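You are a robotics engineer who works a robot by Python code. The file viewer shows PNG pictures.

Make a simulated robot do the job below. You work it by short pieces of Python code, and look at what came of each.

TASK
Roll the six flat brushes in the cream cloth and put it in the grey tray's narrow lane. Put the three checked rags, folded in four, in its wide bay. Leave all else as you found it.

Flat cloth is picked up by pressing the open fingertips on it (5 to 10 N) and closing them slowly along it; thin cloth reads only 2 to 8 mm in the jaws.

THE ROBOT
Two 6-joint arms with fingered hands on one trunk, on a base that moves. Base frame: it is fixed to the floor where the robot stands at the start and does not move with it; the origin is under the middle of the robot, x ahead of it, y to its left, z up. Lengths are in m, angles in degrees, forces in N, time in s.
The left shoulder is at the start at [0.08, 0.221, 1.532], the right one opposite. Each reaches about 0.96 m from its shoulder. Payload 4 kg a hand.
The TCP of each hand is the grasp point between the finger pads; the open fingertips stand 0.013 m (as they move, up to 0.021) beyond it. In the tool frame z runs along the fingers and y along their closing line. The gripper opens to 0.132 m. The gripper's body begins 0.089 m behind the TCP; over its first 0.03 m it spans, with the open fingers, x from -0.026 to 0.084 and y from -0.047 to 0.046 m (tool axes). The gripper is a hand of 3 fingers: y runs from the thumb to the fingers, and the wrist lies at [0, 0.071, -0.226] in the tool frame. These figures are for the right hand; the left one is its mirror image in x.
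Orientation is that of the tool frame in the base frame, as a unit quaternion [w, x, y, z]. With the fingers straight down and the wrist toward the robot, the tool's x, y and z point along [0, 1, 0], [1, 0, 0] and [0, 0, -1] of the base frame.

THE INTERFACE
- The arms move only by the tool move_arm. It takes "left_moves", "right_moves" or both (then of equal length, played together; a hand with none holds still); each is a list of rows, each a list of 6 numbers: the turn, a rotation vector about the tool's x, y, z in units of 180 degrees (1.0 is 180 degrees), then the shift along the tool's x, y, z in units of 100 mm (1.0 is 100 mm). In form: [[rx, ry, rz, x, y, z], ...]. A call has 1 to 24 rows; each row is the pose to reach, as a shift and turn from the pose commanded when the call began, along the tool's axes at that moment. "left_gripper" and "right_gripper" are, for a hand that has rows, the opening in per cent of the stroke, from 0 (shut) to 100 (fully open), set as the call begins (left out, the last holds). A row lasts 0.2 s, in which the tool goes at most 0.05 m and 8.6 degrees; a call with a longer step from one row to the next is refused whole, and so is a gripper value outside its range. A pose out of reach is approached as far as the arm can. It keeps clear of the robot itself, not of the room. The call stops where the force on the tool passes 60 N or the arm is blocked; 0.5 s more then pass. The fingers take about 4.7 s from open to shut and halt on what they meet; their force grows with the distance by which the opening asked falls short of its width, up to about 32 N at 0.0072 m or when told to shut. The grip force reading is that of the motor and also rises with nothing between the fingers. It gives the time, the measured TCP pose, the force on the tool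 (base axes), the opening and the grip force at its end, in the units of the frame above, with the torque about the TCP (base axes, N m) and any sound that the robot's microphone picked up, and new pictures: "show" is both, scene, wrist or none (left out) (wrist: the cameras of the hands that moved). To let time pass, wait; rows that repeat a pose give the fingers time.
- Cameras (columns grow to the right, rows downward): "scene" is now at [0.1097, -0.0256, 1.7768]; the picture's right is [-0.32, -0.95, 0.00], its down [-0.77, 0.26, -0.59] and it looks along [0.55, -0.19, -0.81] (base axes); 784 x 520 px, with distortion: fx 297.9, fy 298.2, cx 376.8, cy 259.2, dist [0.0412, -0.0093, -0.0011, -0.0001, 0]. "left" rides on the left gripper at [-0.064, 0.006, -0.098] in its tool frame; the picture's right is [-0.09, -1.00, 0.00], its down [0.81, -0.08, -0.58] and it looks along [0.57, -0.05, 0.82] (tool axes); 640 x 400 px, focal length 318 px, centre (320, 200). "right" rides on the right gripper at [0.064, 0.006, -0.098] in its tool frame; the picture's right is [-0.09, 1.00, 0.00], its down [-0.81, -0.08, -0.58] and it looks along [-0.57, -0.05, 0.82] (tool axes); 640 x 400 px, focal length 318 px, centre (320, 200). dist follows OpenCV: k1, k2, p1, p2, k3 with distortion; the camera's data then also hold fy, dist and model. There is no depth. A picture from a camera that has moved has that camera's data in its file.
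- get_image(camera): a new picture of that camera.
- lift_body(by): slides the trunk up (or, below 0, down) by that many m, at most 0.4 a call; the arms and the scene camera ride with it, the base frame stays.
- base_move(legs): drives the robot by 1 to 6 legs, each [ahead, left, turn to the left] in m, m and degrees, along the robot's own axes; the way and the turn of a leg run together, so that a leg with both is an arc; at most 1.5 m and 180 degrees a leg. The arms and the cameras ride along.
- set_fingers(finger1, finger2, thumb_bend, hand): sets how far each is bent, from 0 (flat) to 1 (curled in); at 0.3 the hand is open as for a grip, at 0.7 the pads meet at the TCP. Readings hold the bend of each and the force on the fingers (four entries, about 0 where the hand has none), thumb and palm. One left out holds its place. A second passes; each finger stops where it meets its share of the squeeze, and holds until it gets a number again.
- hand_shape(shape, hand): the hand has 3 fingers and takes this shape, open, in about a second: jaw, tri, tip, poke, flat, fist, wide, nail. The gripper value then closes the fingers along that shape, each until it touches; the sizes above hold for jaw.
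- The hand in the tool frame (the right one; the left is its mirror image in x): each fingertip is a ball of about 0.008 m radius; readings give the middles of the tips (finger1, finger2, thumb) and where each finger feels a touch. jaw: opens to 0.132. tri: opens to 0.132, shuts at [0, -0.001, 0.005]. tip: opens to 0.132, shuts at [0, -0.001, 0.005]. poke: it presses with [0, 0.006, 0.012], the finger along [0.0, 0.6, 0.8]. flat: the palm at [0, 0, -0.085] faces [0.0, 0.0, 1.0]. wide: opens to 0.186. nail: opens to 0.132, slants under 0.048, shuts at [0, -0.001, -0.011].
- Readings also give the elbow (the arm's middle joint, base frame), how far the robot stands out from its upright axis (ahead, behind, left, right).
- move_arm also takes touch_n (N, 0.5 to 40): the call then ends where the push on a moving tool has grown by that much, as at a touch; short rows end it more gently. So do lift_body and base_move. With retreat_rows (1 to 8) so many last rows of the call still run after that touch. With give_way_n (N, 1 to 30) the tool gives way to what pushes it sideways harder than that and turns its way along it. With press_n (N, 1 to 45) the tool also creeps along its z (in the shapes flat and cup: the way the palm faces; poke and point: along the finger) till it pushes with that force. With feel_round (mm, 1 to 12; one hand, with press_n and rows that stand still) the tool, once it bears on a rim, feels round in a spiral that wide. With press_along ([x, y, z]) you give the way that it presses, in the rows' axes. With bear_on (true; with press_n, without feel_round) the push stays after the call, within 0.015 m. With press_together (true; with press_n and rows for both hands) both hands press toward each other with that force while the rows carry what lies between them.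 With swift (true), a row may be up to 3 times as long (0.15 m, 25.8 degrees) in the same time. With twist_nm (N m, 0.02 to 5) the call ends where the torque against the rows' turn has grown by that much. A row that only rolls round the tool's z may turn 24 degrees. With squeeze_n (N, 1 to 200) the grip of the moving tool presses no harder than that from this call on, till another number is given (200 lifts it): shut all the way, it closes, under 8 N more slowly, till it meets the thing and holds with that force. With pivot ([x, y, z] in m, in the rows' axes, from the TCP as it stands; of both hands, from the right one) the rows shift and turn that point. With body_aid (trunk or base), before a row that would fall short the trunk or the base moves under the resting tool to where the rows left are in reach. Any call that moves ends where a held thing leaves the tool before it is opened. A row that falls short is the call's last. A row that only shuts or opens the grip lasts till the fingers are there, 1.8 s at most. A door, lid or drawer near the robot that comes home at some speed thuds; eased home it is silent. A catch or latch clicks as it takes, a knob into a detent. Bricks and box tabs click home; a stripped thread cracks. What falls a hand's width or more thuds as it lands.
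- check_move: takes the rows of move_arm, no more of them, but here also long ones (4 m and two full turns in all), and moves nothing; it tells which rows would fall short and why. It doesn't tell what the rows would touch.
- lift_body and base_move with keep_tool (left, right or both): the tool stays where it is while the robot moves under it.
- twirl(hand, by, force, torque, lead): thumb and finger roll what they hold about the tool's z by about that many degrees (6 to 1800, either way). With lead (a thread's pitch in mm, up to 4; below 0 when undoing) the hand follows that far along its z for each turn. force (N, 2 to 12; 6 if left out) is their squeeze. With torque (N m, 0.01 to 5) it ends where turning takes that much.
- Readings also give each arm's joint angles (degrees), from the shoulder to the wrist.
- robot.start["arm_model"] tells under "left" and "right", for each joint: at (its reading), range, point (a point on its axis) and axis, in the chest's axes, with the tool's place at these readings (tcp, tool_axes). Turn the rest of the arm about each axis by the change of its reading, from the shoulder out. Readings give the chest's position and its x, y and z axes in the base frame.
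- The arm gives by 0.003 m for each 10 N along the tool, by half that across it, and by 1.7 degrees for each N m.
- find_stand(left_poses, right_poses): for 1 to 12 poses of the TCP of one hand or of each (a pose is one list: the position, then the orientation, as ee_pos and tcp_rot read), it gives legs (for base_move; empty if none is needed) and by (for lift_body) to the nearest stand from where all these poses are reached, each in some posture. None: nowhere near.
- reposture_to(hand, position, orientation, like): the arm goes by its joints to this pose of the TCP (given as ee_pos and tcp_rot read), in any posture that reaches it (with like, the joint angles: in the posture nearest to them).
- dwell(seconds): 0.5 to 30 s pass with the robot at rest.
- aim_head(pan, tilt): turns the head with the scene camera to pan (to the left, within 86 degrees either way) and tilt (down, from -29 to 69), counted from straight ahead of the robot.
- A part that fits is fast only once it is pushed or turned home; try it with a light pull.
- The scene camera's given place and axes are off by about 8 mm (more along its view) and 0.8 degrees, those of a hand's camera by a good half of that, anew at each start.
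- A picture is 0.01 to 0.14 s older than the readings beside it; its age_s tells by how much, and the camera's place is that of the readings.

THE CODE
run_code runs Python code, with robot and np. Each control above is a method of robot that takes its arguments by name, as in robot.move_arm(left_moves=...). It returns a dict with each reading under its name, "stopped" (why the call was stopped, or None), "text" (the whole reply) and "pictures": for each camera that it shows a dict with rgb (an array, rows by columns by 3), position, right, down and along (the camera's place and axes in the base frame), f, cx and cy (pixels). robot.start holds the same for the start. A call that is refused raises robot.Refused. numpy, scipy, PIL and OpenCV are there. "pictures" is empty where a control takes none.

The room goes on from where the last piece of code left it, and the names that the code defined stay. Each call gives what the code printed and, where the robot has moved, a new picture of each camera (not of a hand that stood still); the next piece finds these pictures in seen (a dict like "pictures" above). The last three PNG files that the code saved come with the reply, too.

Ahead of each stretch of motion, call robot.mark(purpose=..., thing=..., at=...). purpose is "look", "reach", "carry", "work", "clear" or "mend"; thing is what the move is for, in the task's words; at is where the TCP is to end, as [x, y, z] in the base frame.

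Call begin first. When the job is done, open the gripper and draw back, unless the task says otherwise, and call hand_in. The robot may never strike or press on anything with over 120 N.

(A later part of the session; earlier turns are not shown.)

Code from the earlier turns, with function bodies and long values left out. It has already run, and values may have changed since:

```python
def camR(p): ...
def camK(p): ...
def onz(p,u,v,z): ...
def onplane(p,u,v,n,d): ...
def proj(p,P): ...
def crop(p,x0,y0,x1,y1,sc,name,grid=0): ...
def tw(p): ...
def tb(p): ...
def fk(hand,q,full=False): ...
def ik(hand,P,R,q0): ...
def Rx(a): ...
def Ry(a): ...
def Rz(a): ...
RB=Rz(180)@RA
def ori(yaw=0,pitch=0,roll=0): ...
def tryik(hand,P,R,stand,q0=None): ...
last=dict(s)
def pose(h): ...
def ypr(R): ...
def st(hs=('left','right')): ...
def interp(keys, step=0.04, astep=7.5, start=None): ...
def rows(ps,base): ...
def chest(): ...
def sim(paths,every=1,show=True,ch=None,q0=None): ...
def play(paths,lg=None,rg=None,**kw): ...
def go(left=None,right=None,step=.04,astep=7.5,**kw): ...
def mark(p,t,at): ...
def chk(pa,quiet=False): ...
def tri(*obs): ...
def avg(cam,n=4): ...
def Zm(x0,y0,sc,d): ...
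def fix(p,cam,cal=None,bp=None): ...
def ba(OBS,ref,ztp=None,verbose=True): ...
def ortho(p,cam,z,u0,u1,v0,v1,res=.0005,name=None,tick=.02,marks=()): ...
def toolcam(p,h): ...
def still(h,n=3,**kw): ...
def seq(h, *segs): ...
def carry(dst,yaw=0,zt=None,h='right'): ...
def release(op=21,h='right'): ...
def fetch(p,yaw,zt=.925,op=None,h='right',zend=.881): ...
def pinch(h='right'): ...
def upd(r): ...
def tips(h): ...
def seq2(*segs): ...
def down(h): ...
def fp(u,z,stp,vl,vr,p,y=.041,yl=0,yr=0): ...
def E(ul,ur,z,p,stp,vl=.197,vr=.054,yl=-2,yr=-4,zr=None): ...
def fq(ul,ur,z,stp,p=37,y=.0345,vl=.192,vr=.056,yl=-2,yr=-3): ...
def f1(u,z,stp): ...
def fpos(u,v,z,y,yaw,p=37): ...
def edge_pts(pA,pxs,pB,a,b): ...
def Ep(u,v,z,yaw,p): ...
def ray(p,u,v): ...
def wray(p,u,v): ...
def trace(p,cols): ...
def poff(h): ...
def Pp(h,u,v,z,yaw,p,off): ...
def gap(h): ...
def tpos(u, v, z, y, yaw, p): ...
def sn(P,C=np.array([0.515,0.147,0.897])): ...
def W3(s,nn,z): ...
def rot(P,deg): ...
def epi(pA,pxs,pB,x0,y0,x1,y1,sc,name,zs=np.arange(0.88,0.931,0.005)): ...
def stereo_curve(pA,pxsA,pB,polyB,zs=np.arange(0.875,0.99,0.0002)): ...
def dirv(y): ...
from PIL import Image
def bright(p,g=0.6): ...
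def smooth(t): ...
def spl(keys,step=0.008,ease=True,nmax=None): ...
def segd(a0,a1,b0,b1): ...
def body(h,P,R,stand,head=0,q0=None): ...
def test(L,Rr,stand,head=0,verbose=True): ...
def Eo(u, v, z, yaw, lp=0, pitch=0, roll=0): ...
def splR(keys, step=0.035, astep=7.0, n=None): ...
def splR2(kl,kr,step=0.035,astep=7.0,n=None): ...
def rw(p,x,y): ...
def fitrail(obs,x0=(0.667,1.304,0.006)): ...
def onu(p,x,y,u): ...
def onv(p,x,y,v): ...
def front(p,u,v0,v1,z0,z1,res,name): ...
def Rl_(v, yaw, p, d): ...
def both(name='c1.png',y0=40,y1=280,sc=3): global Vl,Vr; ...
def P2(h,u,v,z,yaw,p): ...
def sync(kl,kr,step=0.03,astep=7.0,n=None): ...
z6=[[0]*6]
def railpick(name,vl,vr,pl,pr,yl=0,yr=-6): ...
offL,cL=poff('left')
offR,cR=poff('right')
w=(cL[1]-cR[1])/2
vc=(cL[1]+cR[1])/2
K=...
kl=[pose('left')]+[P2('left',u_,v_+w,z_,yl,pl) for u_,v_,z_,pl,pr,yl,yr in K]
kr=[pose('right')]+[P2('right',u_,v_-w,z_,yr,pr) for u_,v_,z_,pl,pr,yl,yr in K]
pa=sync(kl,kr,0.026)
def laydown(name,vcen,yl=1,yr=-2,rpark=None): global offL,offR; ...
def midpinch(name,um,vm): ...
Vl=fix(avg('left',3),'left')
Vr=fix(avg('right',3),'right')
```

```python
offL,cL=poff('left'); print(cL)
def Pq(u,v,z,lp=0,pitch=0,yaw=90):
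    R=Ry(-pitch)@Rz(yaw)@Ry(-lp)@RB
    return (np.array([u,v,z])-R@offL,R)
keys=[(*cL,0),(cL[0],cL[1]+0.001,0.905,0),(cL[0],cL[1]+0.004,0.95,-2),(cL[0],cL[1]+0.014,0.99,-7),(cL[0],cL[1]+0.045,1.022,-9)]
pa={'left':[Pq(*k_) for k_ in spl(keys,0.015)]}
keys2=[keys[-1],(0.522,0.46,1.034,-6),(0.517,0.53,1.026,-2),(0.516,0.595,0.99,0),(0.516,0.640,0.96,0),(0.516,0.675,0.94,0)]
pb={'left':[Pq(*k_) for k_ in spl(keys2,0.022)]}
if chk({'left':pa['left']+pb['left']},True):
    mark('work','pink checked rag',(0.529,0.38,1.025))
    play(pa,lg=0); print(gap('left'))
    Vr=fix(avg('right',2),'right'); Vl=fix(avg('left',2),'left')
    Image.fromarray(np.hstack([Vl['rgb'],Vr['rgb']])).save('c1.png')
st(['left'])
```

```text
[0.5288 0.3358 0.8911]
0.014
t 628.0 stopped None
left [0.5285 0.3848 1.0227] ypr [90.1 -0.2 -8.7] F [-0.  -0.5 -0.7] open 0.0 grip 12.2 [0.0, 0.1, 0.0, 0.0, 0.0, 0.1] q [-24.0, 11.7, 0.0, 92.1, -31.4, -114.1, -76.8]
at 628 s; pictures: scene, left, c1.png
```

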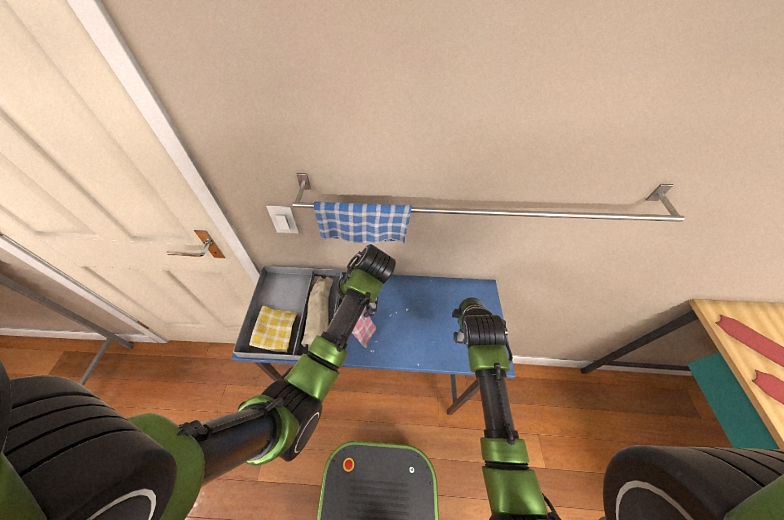

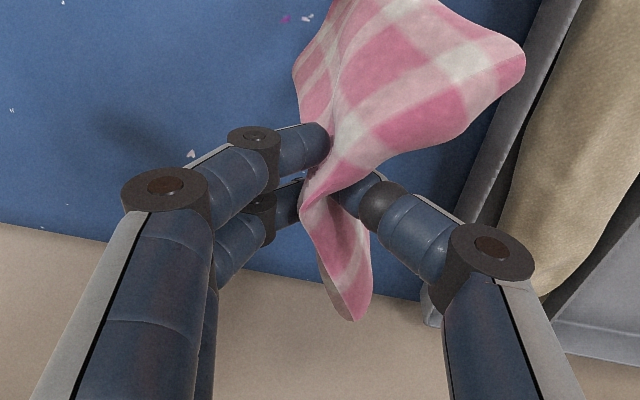

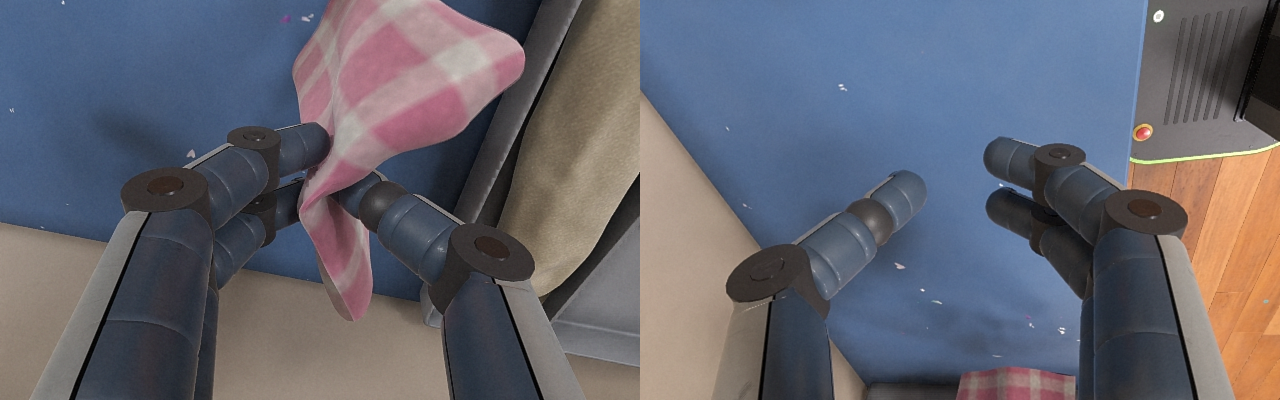

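```python
mark('carry','pink checked rag',(0.516,0.71,0.92))
play(pb)
st(['left']); print(gap('left'))
Vl=fix(avg('left',3),'left'); S=fix(avg('scene',4),'scene')
crop(S,210,240,360,380,7,'c2.png')
```

```text
t 632.6 stopped None
left [0.5169 0.6775 0.9423] ypr [89.9  0.2 -0.4] F [-0.3 -1.7 -1. ] open 0.0 grip 12.2 [0.0, 0.0, 0.0, 0.1, 0.1, 0.1] q [10.5, 4.6, 0.0, 86.5, -39.0, -83.7, -98.9]
0.014
at 633 s; pictures: scene, left, c2.png
```

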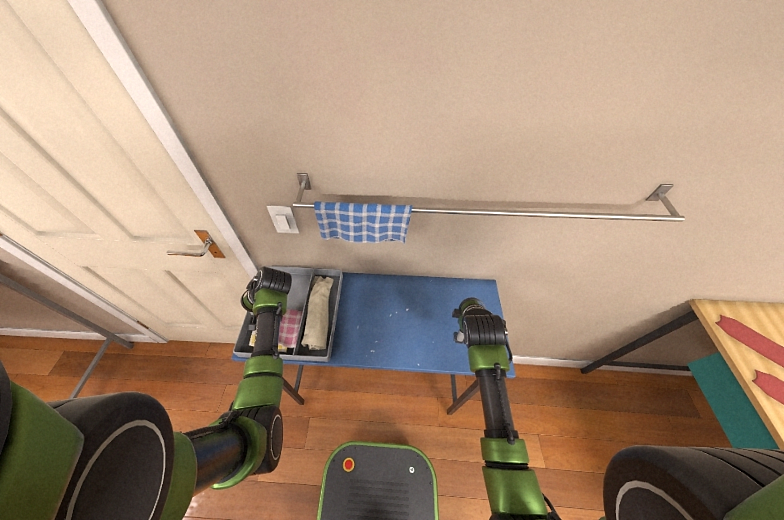

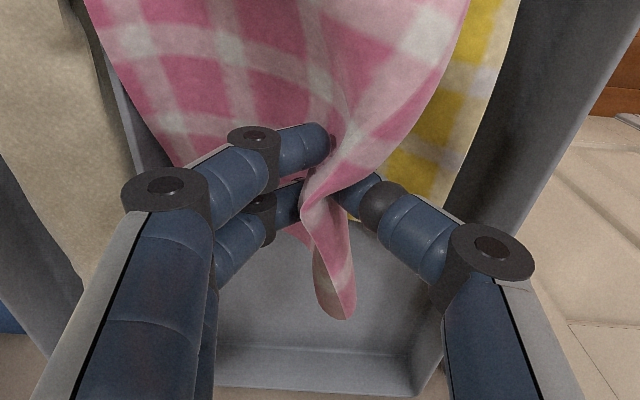

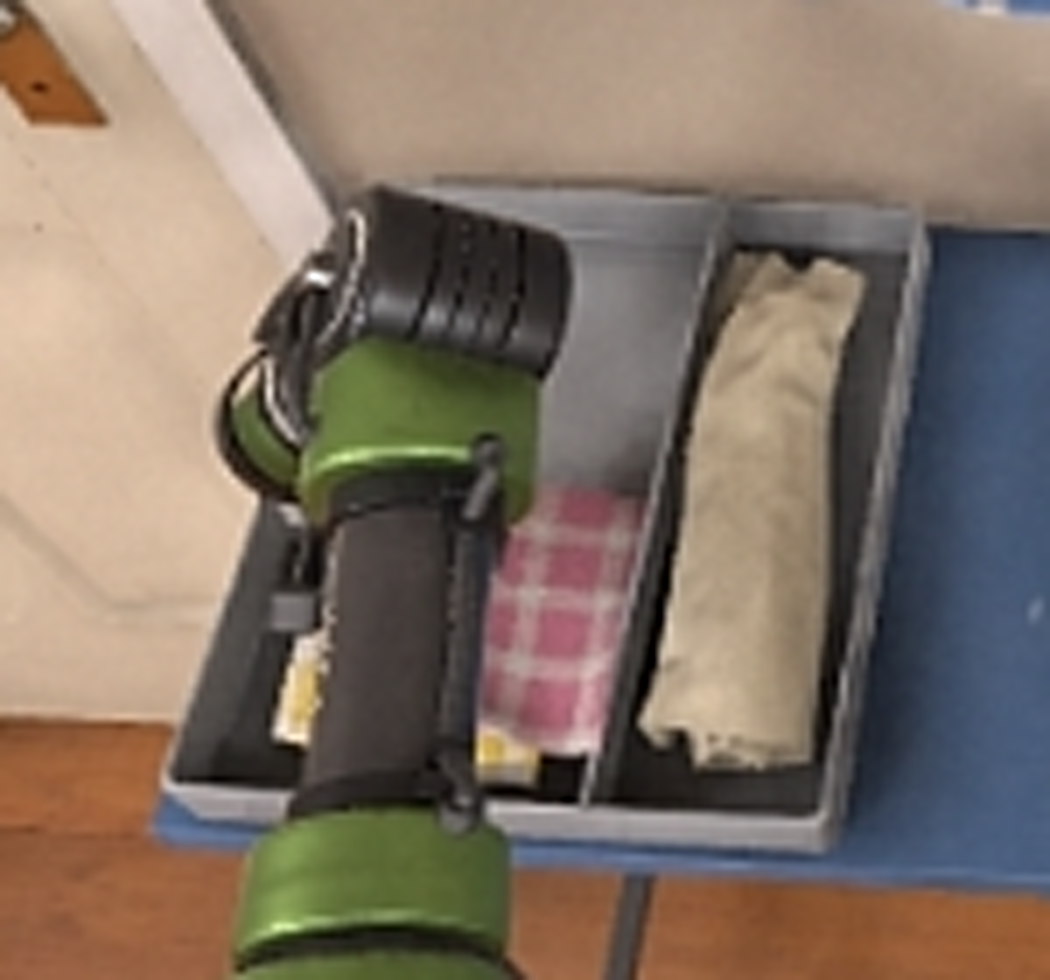

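```python
def setdown(name,u,dz,pitch=0,uend=0.49):
    global offL
    offL,cL=poff('left')
    keys=[(*cL,0,pitch),(u,0.695,0.917+dz*0.85,0,pitch),(u,0.711,0.902+dz,0,pitch)]
    pa={'left':[Pq(*k_) for k_ in spl(keys,0.011)]}
    pb={'left':[Pq(u,0.711+0.001*i,0.902+dz+0.0003*i,0,pitch) for i in range(1,5)]}
    keys=[(u,0.715,0.903+dz,0,pitch),(u,0.728,0.912+dz*0.6,0,pitch),(u,0.743,0.928+dz*0.3,0,pitch),(u-0.005,0.746,0.955,0,pitch),(uend,0.72,1.0,0,0)]
    pc={'left':[Pq(*k_) for k_ in spl(keys,0.013)]}
    if not chk({'left':pa['left']+pb['left']+pc['left']},True): return False
    play(pa); print(tw(last['left_contact_force']).round(1))
    mark('clear',name,(uend,0.72,1.0))
    play(pb,lg=17); play(pc)
    return True
print(setdown('pink checked rag',0.515,0.012))
st(['left'])
Vl=fix(avg('left',3),'left'); S=fix(avg('scene',4),'scene')
Image.fromarray(Vl['rgb']).resize((1280,800)).save('c1.png'); crop(S,210,240,360,380,7,'c2.png')
```

```text
[-0.1 -1.   0.3]
True
t 638.1 stopped None
left [0.4905 0.723  1.0049] ypr [89.9 -0.4  0.1] F [-0.1 -0.1 -1.1] open 0.0227 grip 0.0 [0.1, 0.0, 0.0, 0.0, 0.1, 0.0] q [17.2, 2.7, 0.0, 99.0, -38.0, -88.1, -111.1]
at 638 s; pictures: scene, left, c1.png, c2.png
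```

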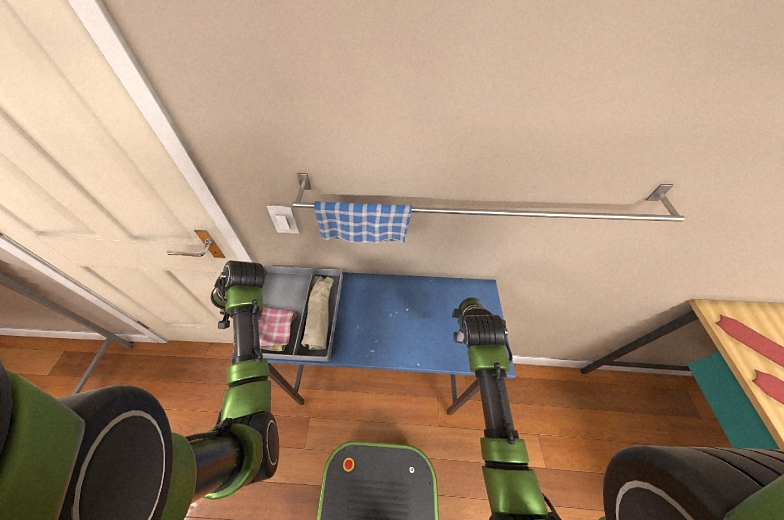

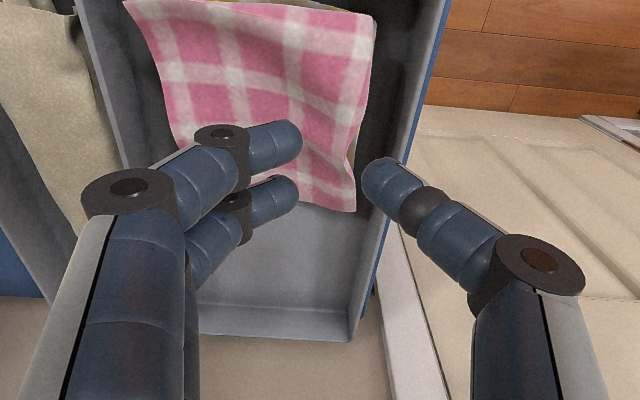

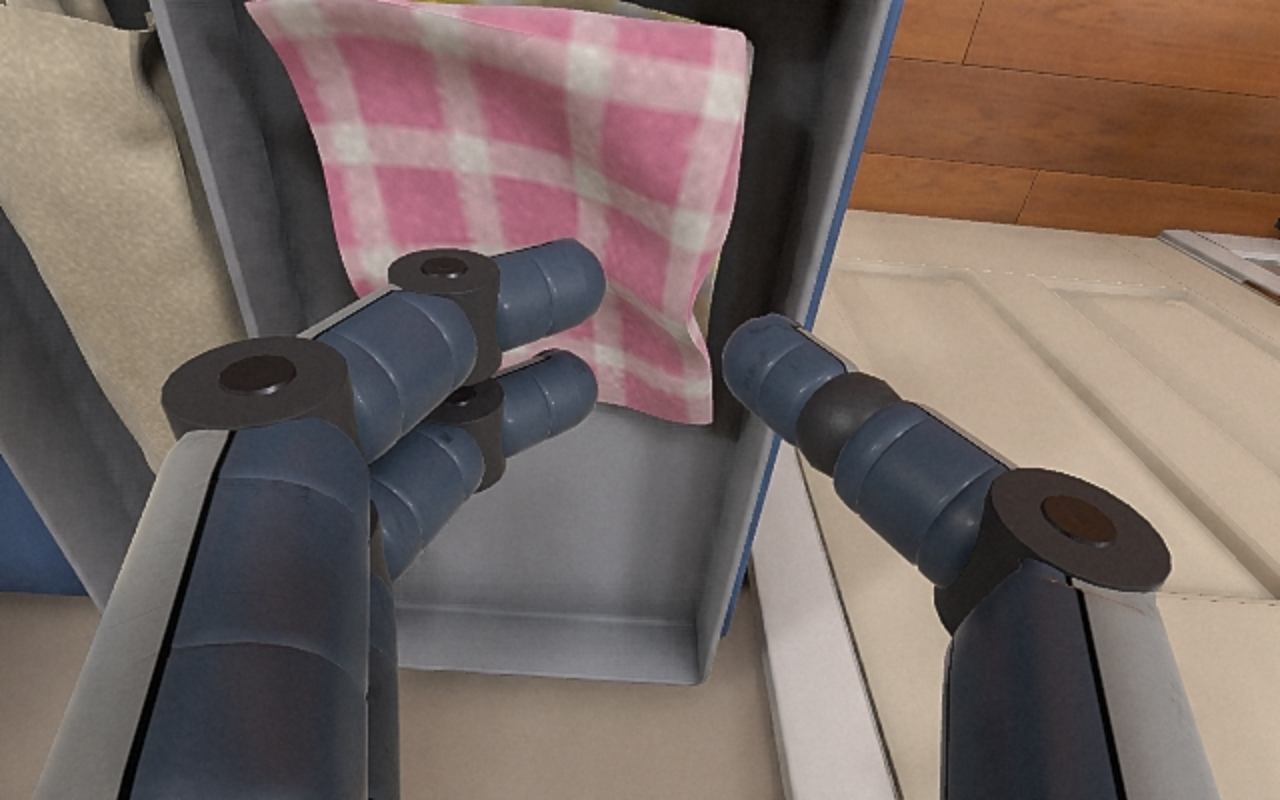

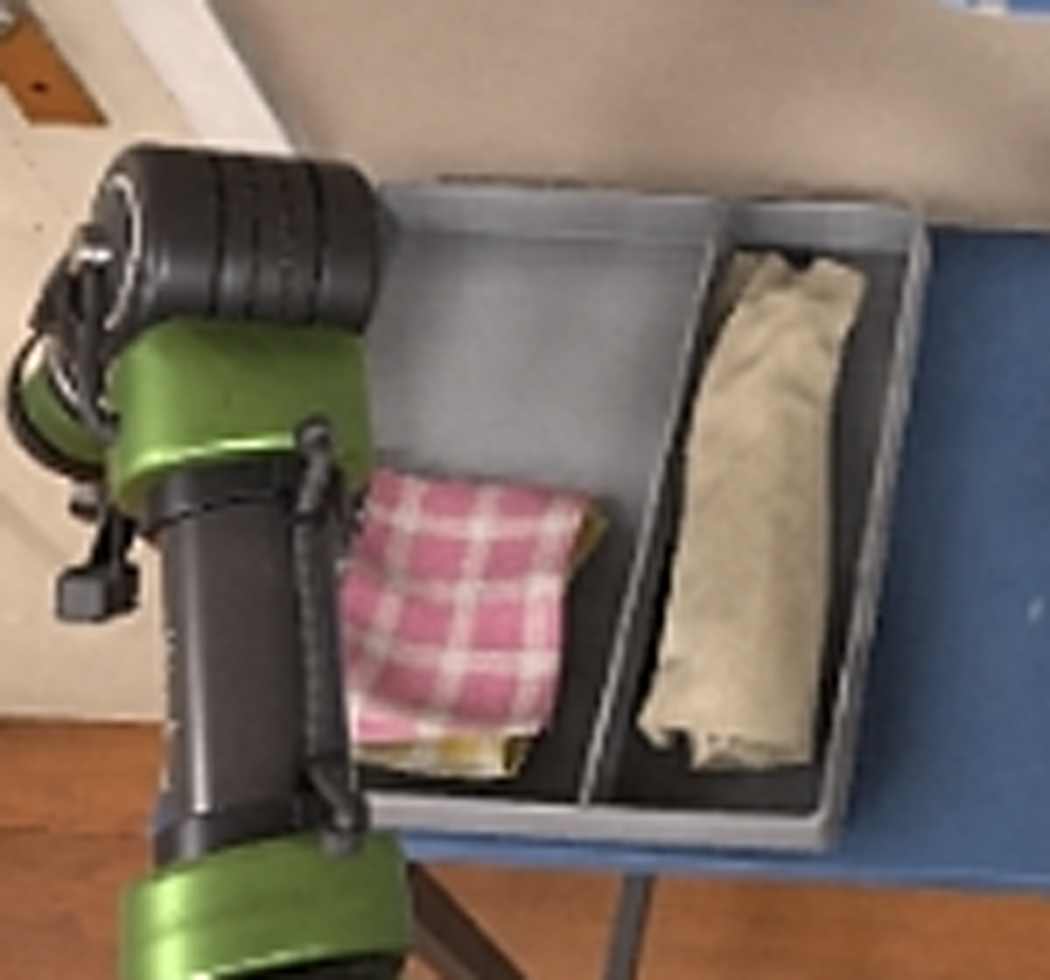

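```python
kl=[pose('left'),Eo(0.50,0.655,1.09,62,0,9),Eo(0.535,0.56,1.22,26,0,18),Eo(0.585,0.483,1.335,2,0,24)]
kr=[pose('right'),Eo(0.515,0.15,1.08,-6,0,12),Eo(0.54,0.23,1.21,-5,0,18),Eo(0.590,0.293,1.335,-3,0,24)]
pa=sync(kl,kr,0.040); print(len(pa['left']))
if chk(pa,True):
    mark('reach','blue checked rag',(0.668,0.482,1.305))
    play(pa,lg=30,rg=30)
st()
Vl=fix(avg('left',4),'left'); Vr=fix(avg('right',4),'right'); S=fix(avg('scene',6),'scene')
Image.fromarray(Vl['rgb']).resize((1280,800),Image.BICUBIC).save('c1.png'); Image.fromarray(Vr['rgb']).resize((1280,800),Image.BICUBIC).save('c2.png'); crop(S,220,255,350,370,8,'c3.png')
```

```text
16
left hand would fall short: row 16 (row 16: joint 6 at its end (1 is at the shoulder); short by 0.013 m and 3.0 degrees; no clear posture reaches the last pose from here; it does with the base 0.071 m ahead and 0.071 to the left; it does with the tool turned by [-5.0, -14.0, 0.0] degrees about the base axes; with body_aid the robot looks for a place from which the rows are in reach)
left fingertips at the last pose, as now bent (base frame): [[0.701, 0.274, 1.328], [0.694, 0.252, 1.329], [0.732, 0.252, 1.346]]
right fingertips at the last pose, as now bent (base frame): [[0.633, 0.071, 1.328], [0.642, 0.093, 1.328], [0.67, 0.067, 1.345]]
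t 638.1 stopped None
left [0.4905 0.723  1.0049] ypr [89.9 -0.4  0.1] F [-0.1 -0.1 -1.1] open 0.0227 grip 0.0 [0.1, 0.0, 0.0, 0.0, 0.1, 0.0] q [17.2, 2.7, 0.0, 99.0, -38.0, -88.1, -111.1]
right [0.5095 0.0978 0.9847] ypr [-6.1  8.  -0.2] F [-1.4  0.1 -1. ] open 0.0227 grip 0.0 [0.0, 0.1, 0.1, 0.0, 0.0, 0.0] q [-2.7, -13.5, 0.0, 109.9, -8.3, -49.0, -167.9]
at 638 s; pictures: scene, c1.png, c2.png, c3.png
```

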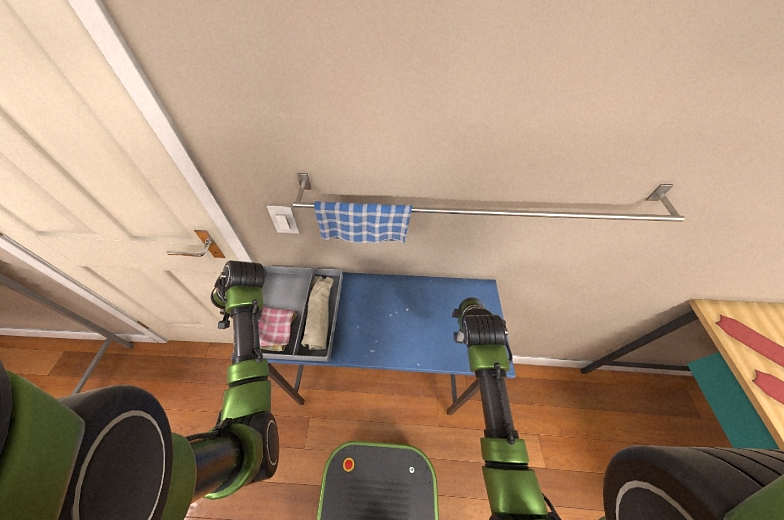

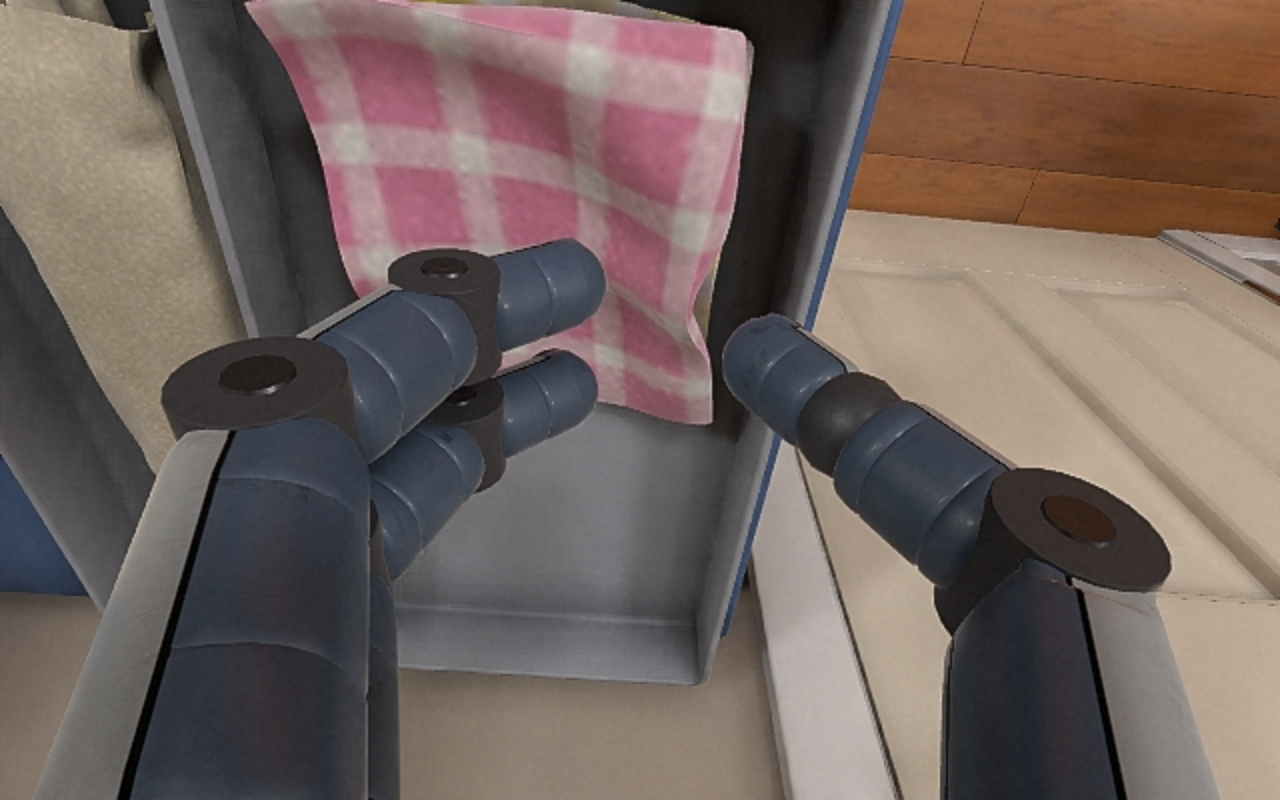

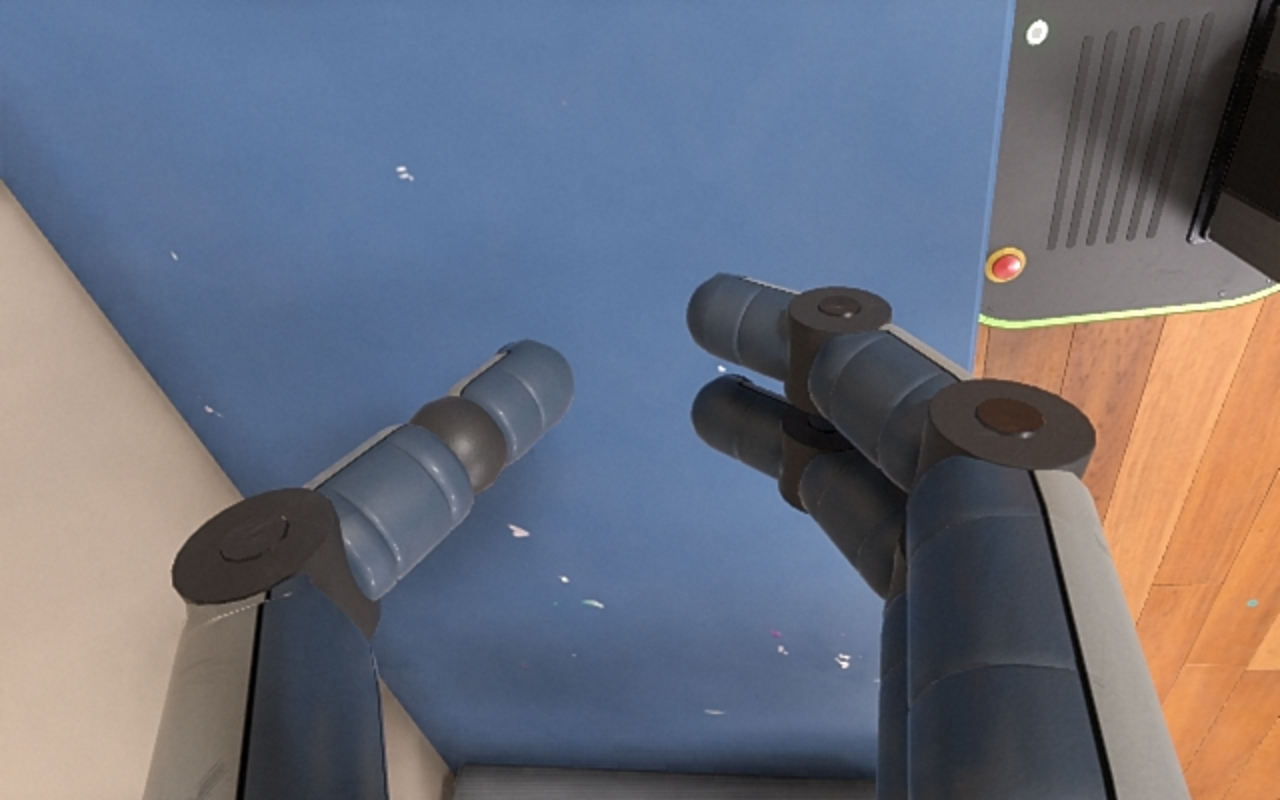

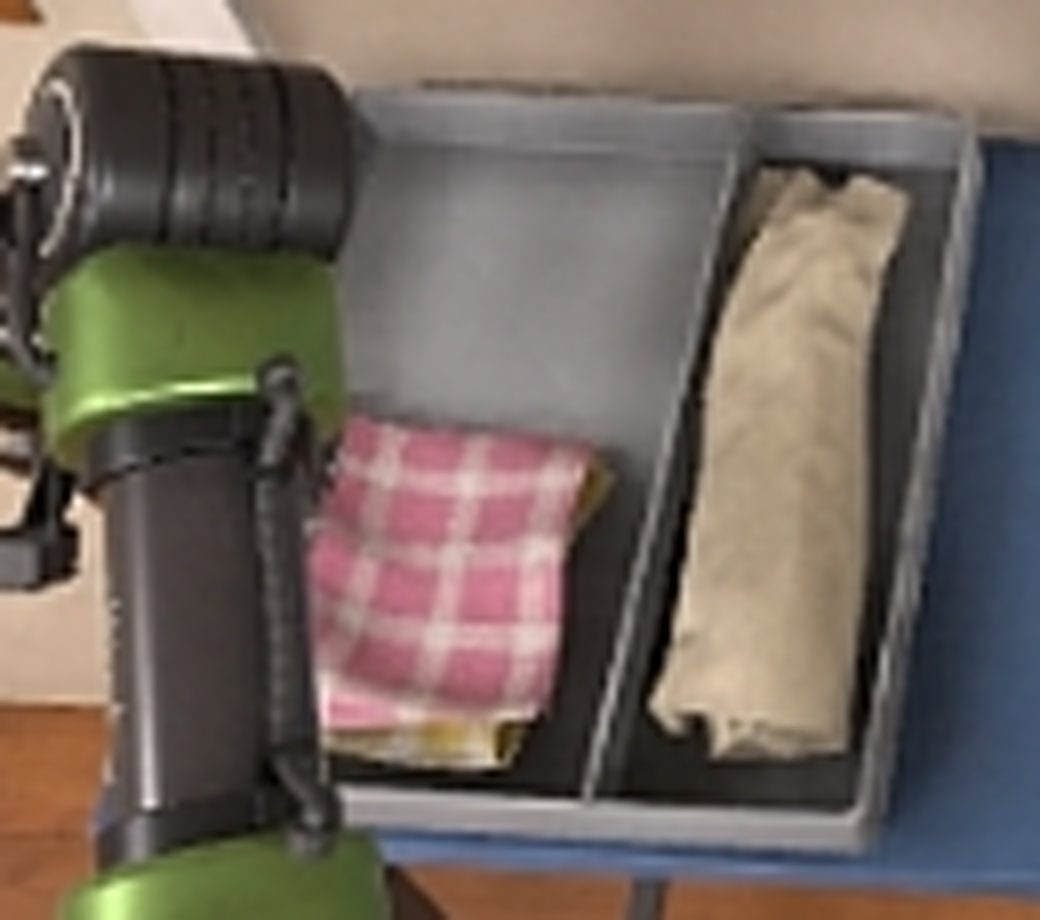

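```python
kl=[pose('left'),Eo(0.50,0.655,1.09,63,0,9),Eo(0.535,0.56,1.22,30,0,18),Eo(0.590,0.483,1.335,8,0,24)]
kr=[pose('right'),Eo(0.515,0.15,1.08,-6,0,12),Eo(0.54,0.23,1.21,-3,0,18),Eo(0.588,0.293,1.335,0,0,24)]
pa=sync(kl,kr,0.040); print(len(pa['left']))
if chk(pa,True):
    mark('reach','blue checked rag',(0.668,0.482,1.305))
    play(pa,lg=30,rg=30)
st()
Vl=fix(avg('left',4),'left'); Vr=fix(avg('right',4),'right'); S=fix(avg('scene',6),'scene')
Image.fromarray(Vl['rgb']).resize((1280,800),Image.BICUBIC).save('c1.png'); Image.fromarray(Vr['rgb']).resize((1280,800),Image.BICUBIC).save('c2.png'); crop(S,220,255,350,370,8,'c3.png')
```

```text
15
t 642.4 stopped None
left [0.5894 0.4839 1.34  ] ypr [ 8.3 24.3  0.1] F [ 0.2  0.2 -1. ] open 0.0394 grip 0.1 [0.0, 0.0, 0.0, 0.0, 0.1, 0.0] q [-10.8, 16.9, 0.0, 138.1, -14.7, -91.7, -169.5]
right [0.586  0.2909 1.3399] ypr [-0.3 24.  -0. ] F [-4.3  0.2 -0.6] open 0.0394 grip 0.1 [0.0, 0.1, 0.0, 0.1, 0.0, 0.1] q [-32.4, 21.5, 0.0, 129.5, -29.3, -90.9, -164.6]
at 642 s; pictures: scene, right, left, c1.png, c2.png, c3.png
```

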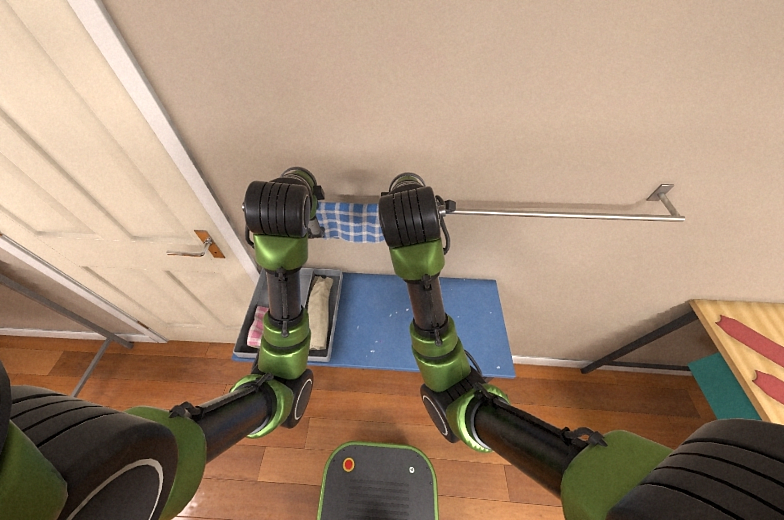

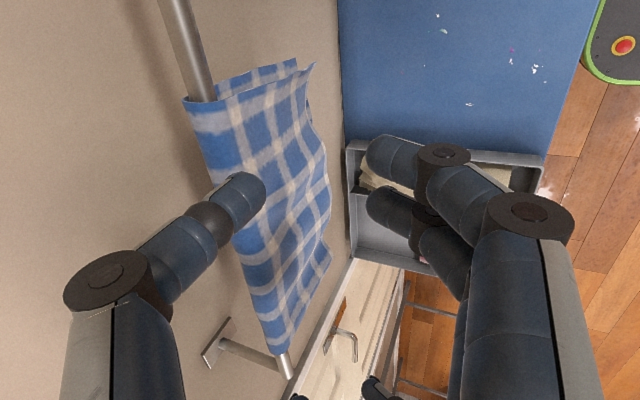

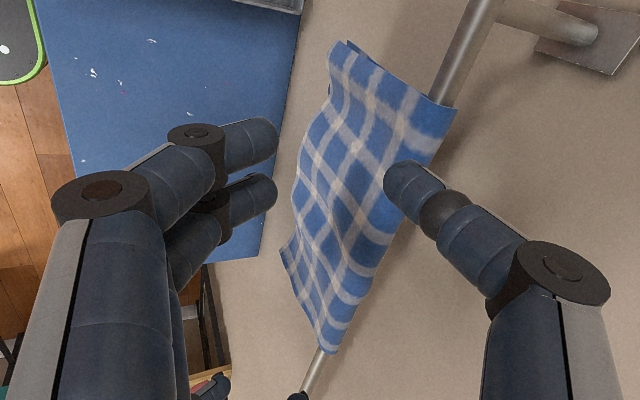

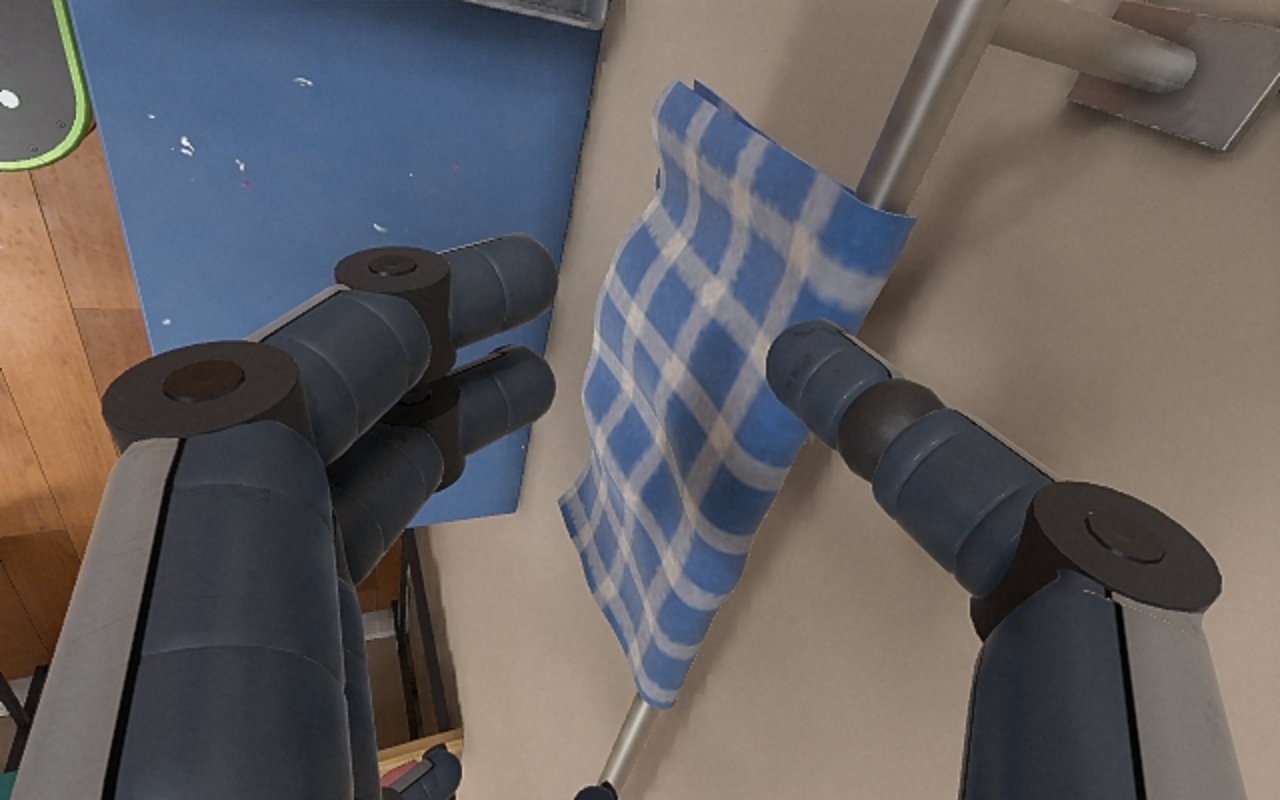

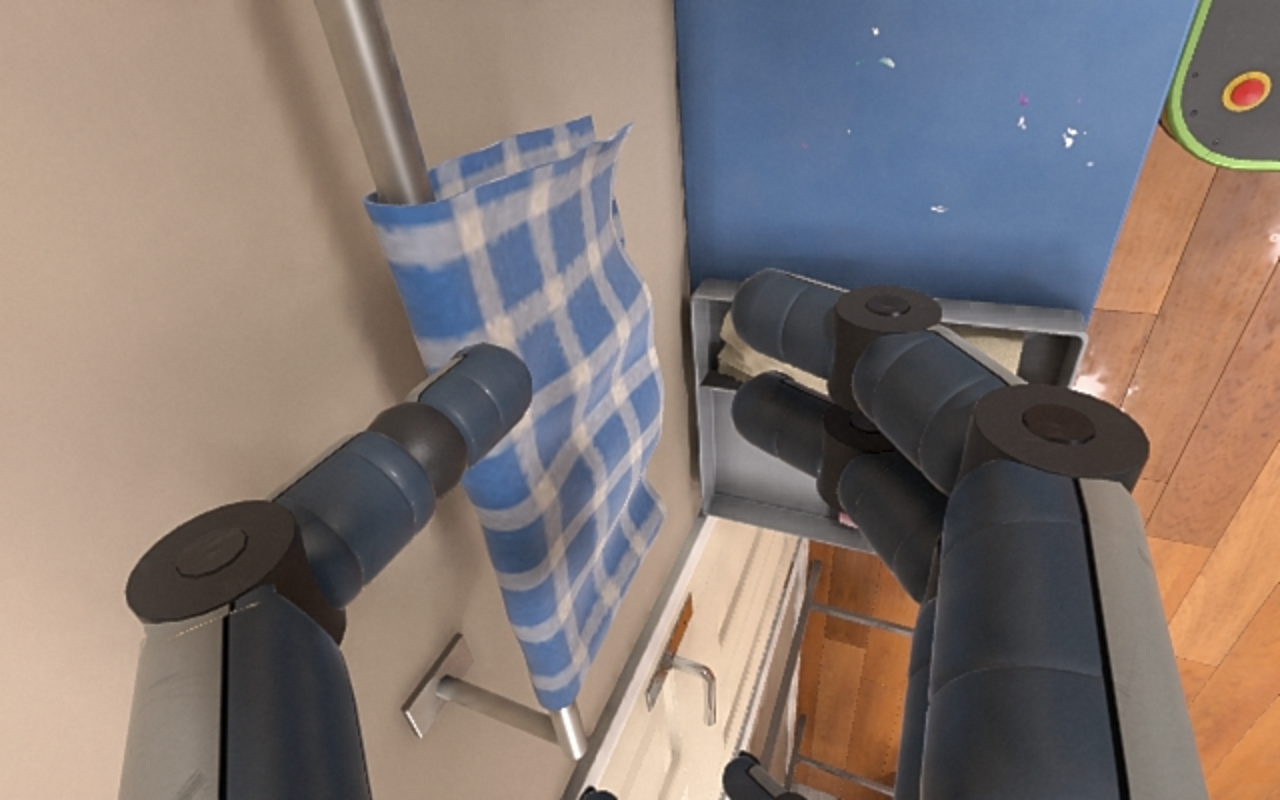

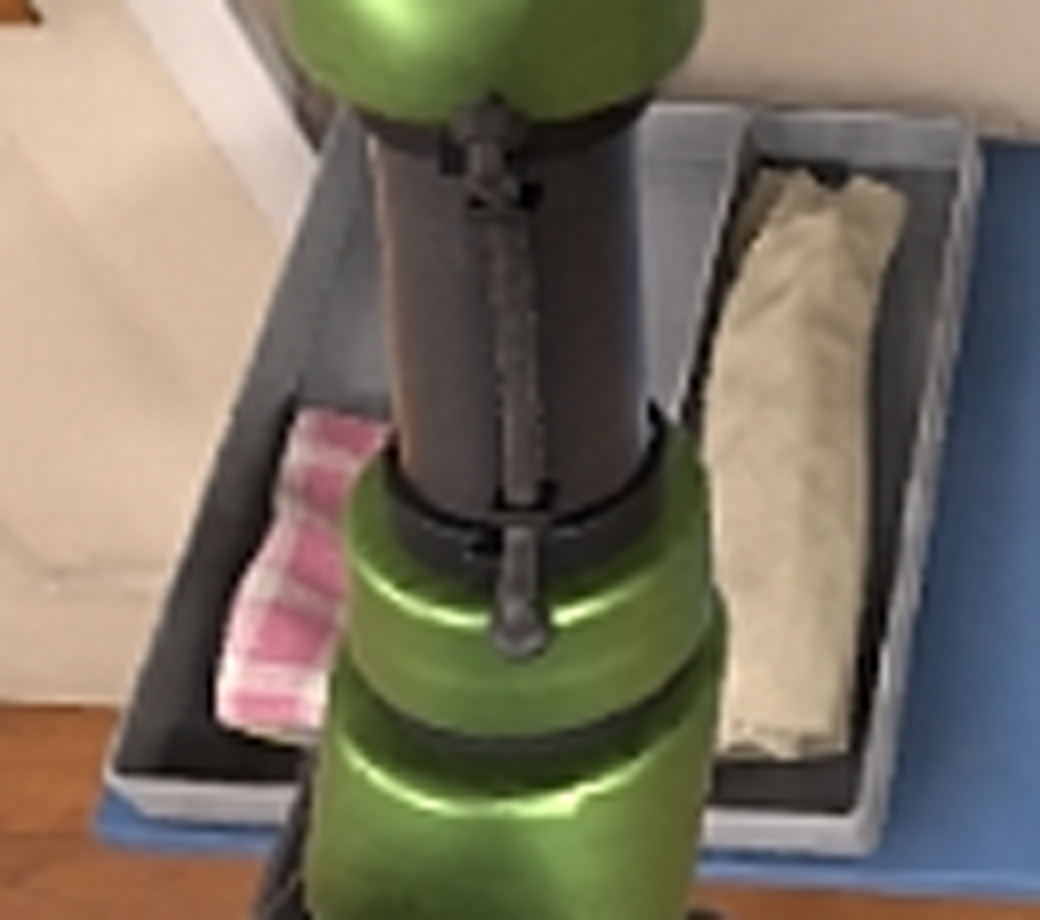

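```python
print('top left',tri((Vl,448,107),(Vr,276,355)))
print('top right',tri((Vl,330,354),(Vr,192,103)))
print('hem L',tri((Vl,339,40),(Vr,332,256)),'hem R',tri((Vl,279,251),(Vr,316,62)))
print('L stripes',[onu(Vl,x,y,0.660).round(4).tolist() for x,y in [(414,89),(381,67),(354,52),(339,40)]],'back hem',onu(Vl,347,40,0.677).round(4))
print('R stripes',[onu(Vr,x,y,0.659).round(4).tolist() for x,y in [(230,98),(272,83),(297,72),(316,62)]],'back hem',onu(Vr,295,58,0.677).round(4))
print(fitrail([(Vl,(468,2)),(Vl,(429,93)),(Vl,(503,2)),(Vl,(453,105)),(Vr,(157,2)),(Vr,(189,96)),(Vr,(190,2)),(Vr,(217,98))]))
```

```text
top left (array([0.6634, 0.5037, 1.3121]), [0.0, 0.0])
top right (array([0.6657, 0.2665, 1.3125]), [0.2, 0.4])
hem L (array([0.6634, 0.5033, 1.1788]), [3.5, 2.2]) hem R (array([0.6538, 0.2755, 1.1876]), [0.2, 0.3])
L stripes [[0.66, 0.5035, 1.2878], [0.66, 0.5043, 1.2525], [0.66, 0.5034, 1.2165], [0.66, 0.5051, 1.1908]] back hem [0.677  0.5036 1.1728]
R stripes [[0.659, 0.2706, 1.291], [0.659, 0.2751, 1.2468], [0.659, 0.2773, 1.2107], [0.659, 0.2781, 1.176]] back hem [0.677  0.2745 1.1783]
(array([0.6725, 1.297 , 0.0072]), array([ 0.0003, -0.0002, -0.0002,  0.0002,  0.0002, -0.0003, -0.0001,  0.    ,  0.0001]))
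at 642 s; pictures: none, as the robot has not moved
```

```python
RU,RZ=0.6672,1.3027
def railpick(name,vl,vr,pl,pr,yl=0,yr=-6,dp=0.003):
    kl=[pose('left'),Rl_(vl,yl,pl,-0.035),Rl_(vl,yl,pl,dp)]
    kr=[pose('right'),Rl_(vr,yr,pr,-0.035),Rl_(vr,yr,pr,dp)]
    pa=sync(kl,kr,0.013)
    ds=np.r_[np.linspace(dp-0.0015,-0.006,7),np.linspace(-0.007,-0.016,10),-0.0175,-0.019,-0.020]
    pb={'left':[Rl_(vl,yl,pl,d_) for d_ in ds],'right':[Rl_(vr,yr,pr,d_) for d_ in ds]}
    if not chk({h:pa[h]+pb[h][-1:] for h in pa},True): return False
    mark('reach',name,(RU,vl,1.305))
    play(pa)
    play({h:[pa[h][-1]]*7 for h in pa},lg=0,rg=0,squeeze_n=8)
    print('closed',gap('left'),gap('right')); 
    if not (0.026<gap('left')<0.036 and 0.026<gap('right')<0.036): return False
    mark('carry',name,(RU-0.01,vl,1.325))
    play(pb,lg=0,rg=0)
    return True
print(railpick('blue checked rag',0.480,0.2905,17,16,8,0,0.0045))
st(); print(gap('left'),gap('right'))
both()
```

```text
closed 0.0298 0.0305
True
t 652.1 stopped None
left [0.6614 0.4801 1.326 ] ypr [ 8.3 17.3  0. ] F [ 0.2 -0.7 -0.3] open 0.0051 grip 8.3 [0.0, 0.0, 0.0, 0.0, 0.0, 0.0] q [-9.0, 26.6, 0.0, 121.1, -12.6, -91.1, -169.2]
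right [0.6608 0.2906 1.3267] ypr [ 0.1 16.3  0.4] F [-2.9  0.2 -1.6] open 0.0038 grip 8.4 [0.1, 0.0, 0.0, 0.0, 0.1, 0.0] q [-25.4, 31.1, 0.0, 113.0, -20.9, -90.4, -165.0]
0.0167 0.0153
at 652 s; pictures: scene, right, left, c1.png
```

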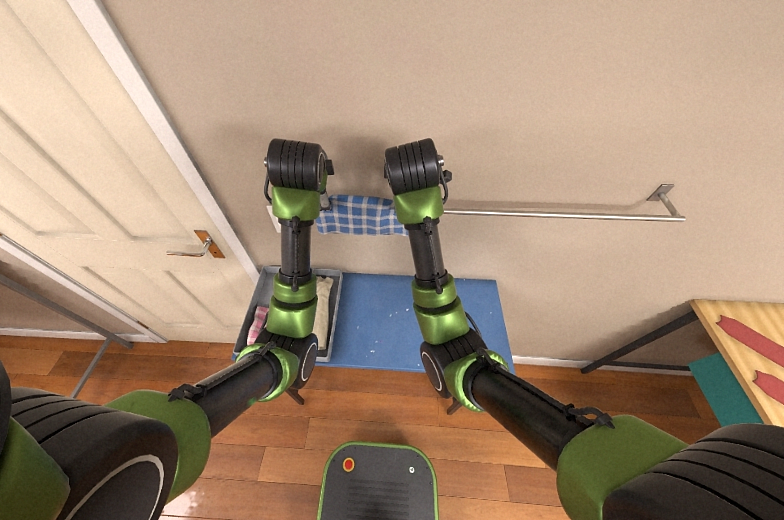

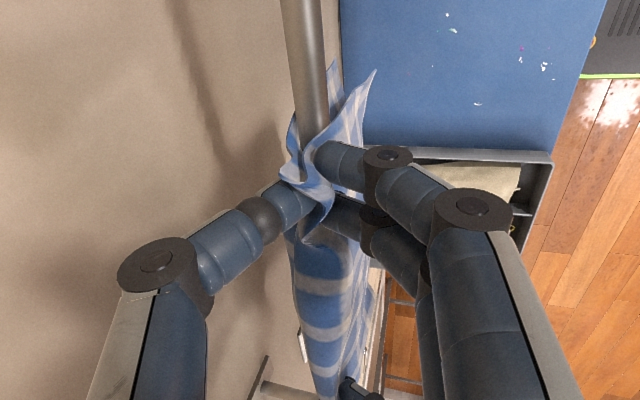

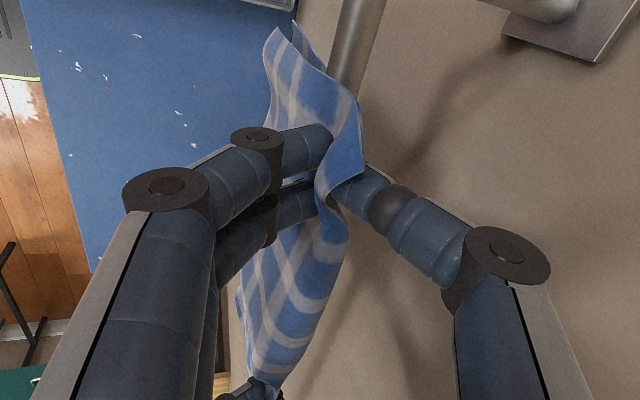

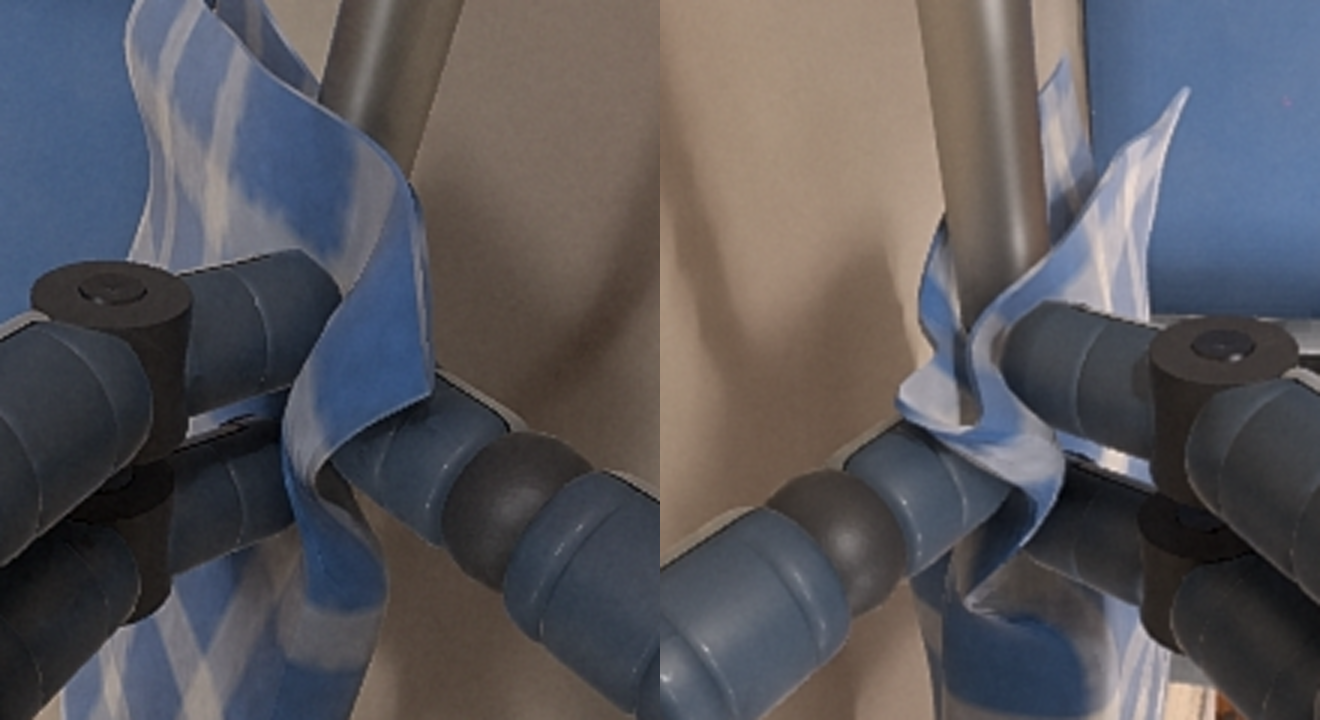

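```python
offL,cL=poff('left'); offR,cR=poff('right'); print(cL,cR)
w=(cL[1]-cR[1])/2-0.0005; vc=(cL[1]+cR[1])/2
K=[(0.622,vc,1.344,20,19,8,0),(0.556,vc-0.005,1.345,24,22,8,0),(0.540,vc-0.015,1.30,22,22,7,0),(0.565,vc-0.04,1.16,19,19,3,-1),(0.615,0.333,1.040,12,12,1,-2)]
kl=[pose('left')]+[P2('left',u_,v_+w,z_,yl,pl) for u_,v_,z_,pl,pr,yl,yr in K]
kr=[pose('right')]+[P2('right',u_,v_-w,z_,yr,pr) for u_,v_,z_,pl,pr,yl,yr in K]
pa=sync(kl,kr,0.026); print(len(pa['left']))
if chk(pa,True):
    mark('carry','blue checked rag',(0.47,0.427,0.90))
    play(pa,lg=0,rg=0,squeeze_n=10)
st(); print(gap('left'),gap('right'))
both(y0=0,y1=400,sc=2.6)
```

```text
[0.6623 0.4802 1.3226] [0.6616 0.2905 1.3232]
20
t 656.9 stopped None
left [0.6135 0.4283 1.0438] ypr [ 1.1 12.2  0.4] F [-0.4 -0.1  0. ] open 0.0038 grip 9.8 [0.1, 0.1, 0.0, 0.0, 0.1, 0.0] q [-15.8, 2.9, 0.0, 101.9, -16.1, -54.8, -160.4]
right [0.6135 0.2375 1.0436] ypr [-2.  11.9 -0.1] F [-2.6  0.2 -0.7] open 0.0032 grip 10.4 [0.0, 0.0, 0.0, 0.1, 0.1, 0.0] q [-21.2, 4.9, 0.0, 99.7, -21.9, -56.9, -152.4]
0.0163 0.0134
at 657 s; pictures: scene, right, left, c1.png
```

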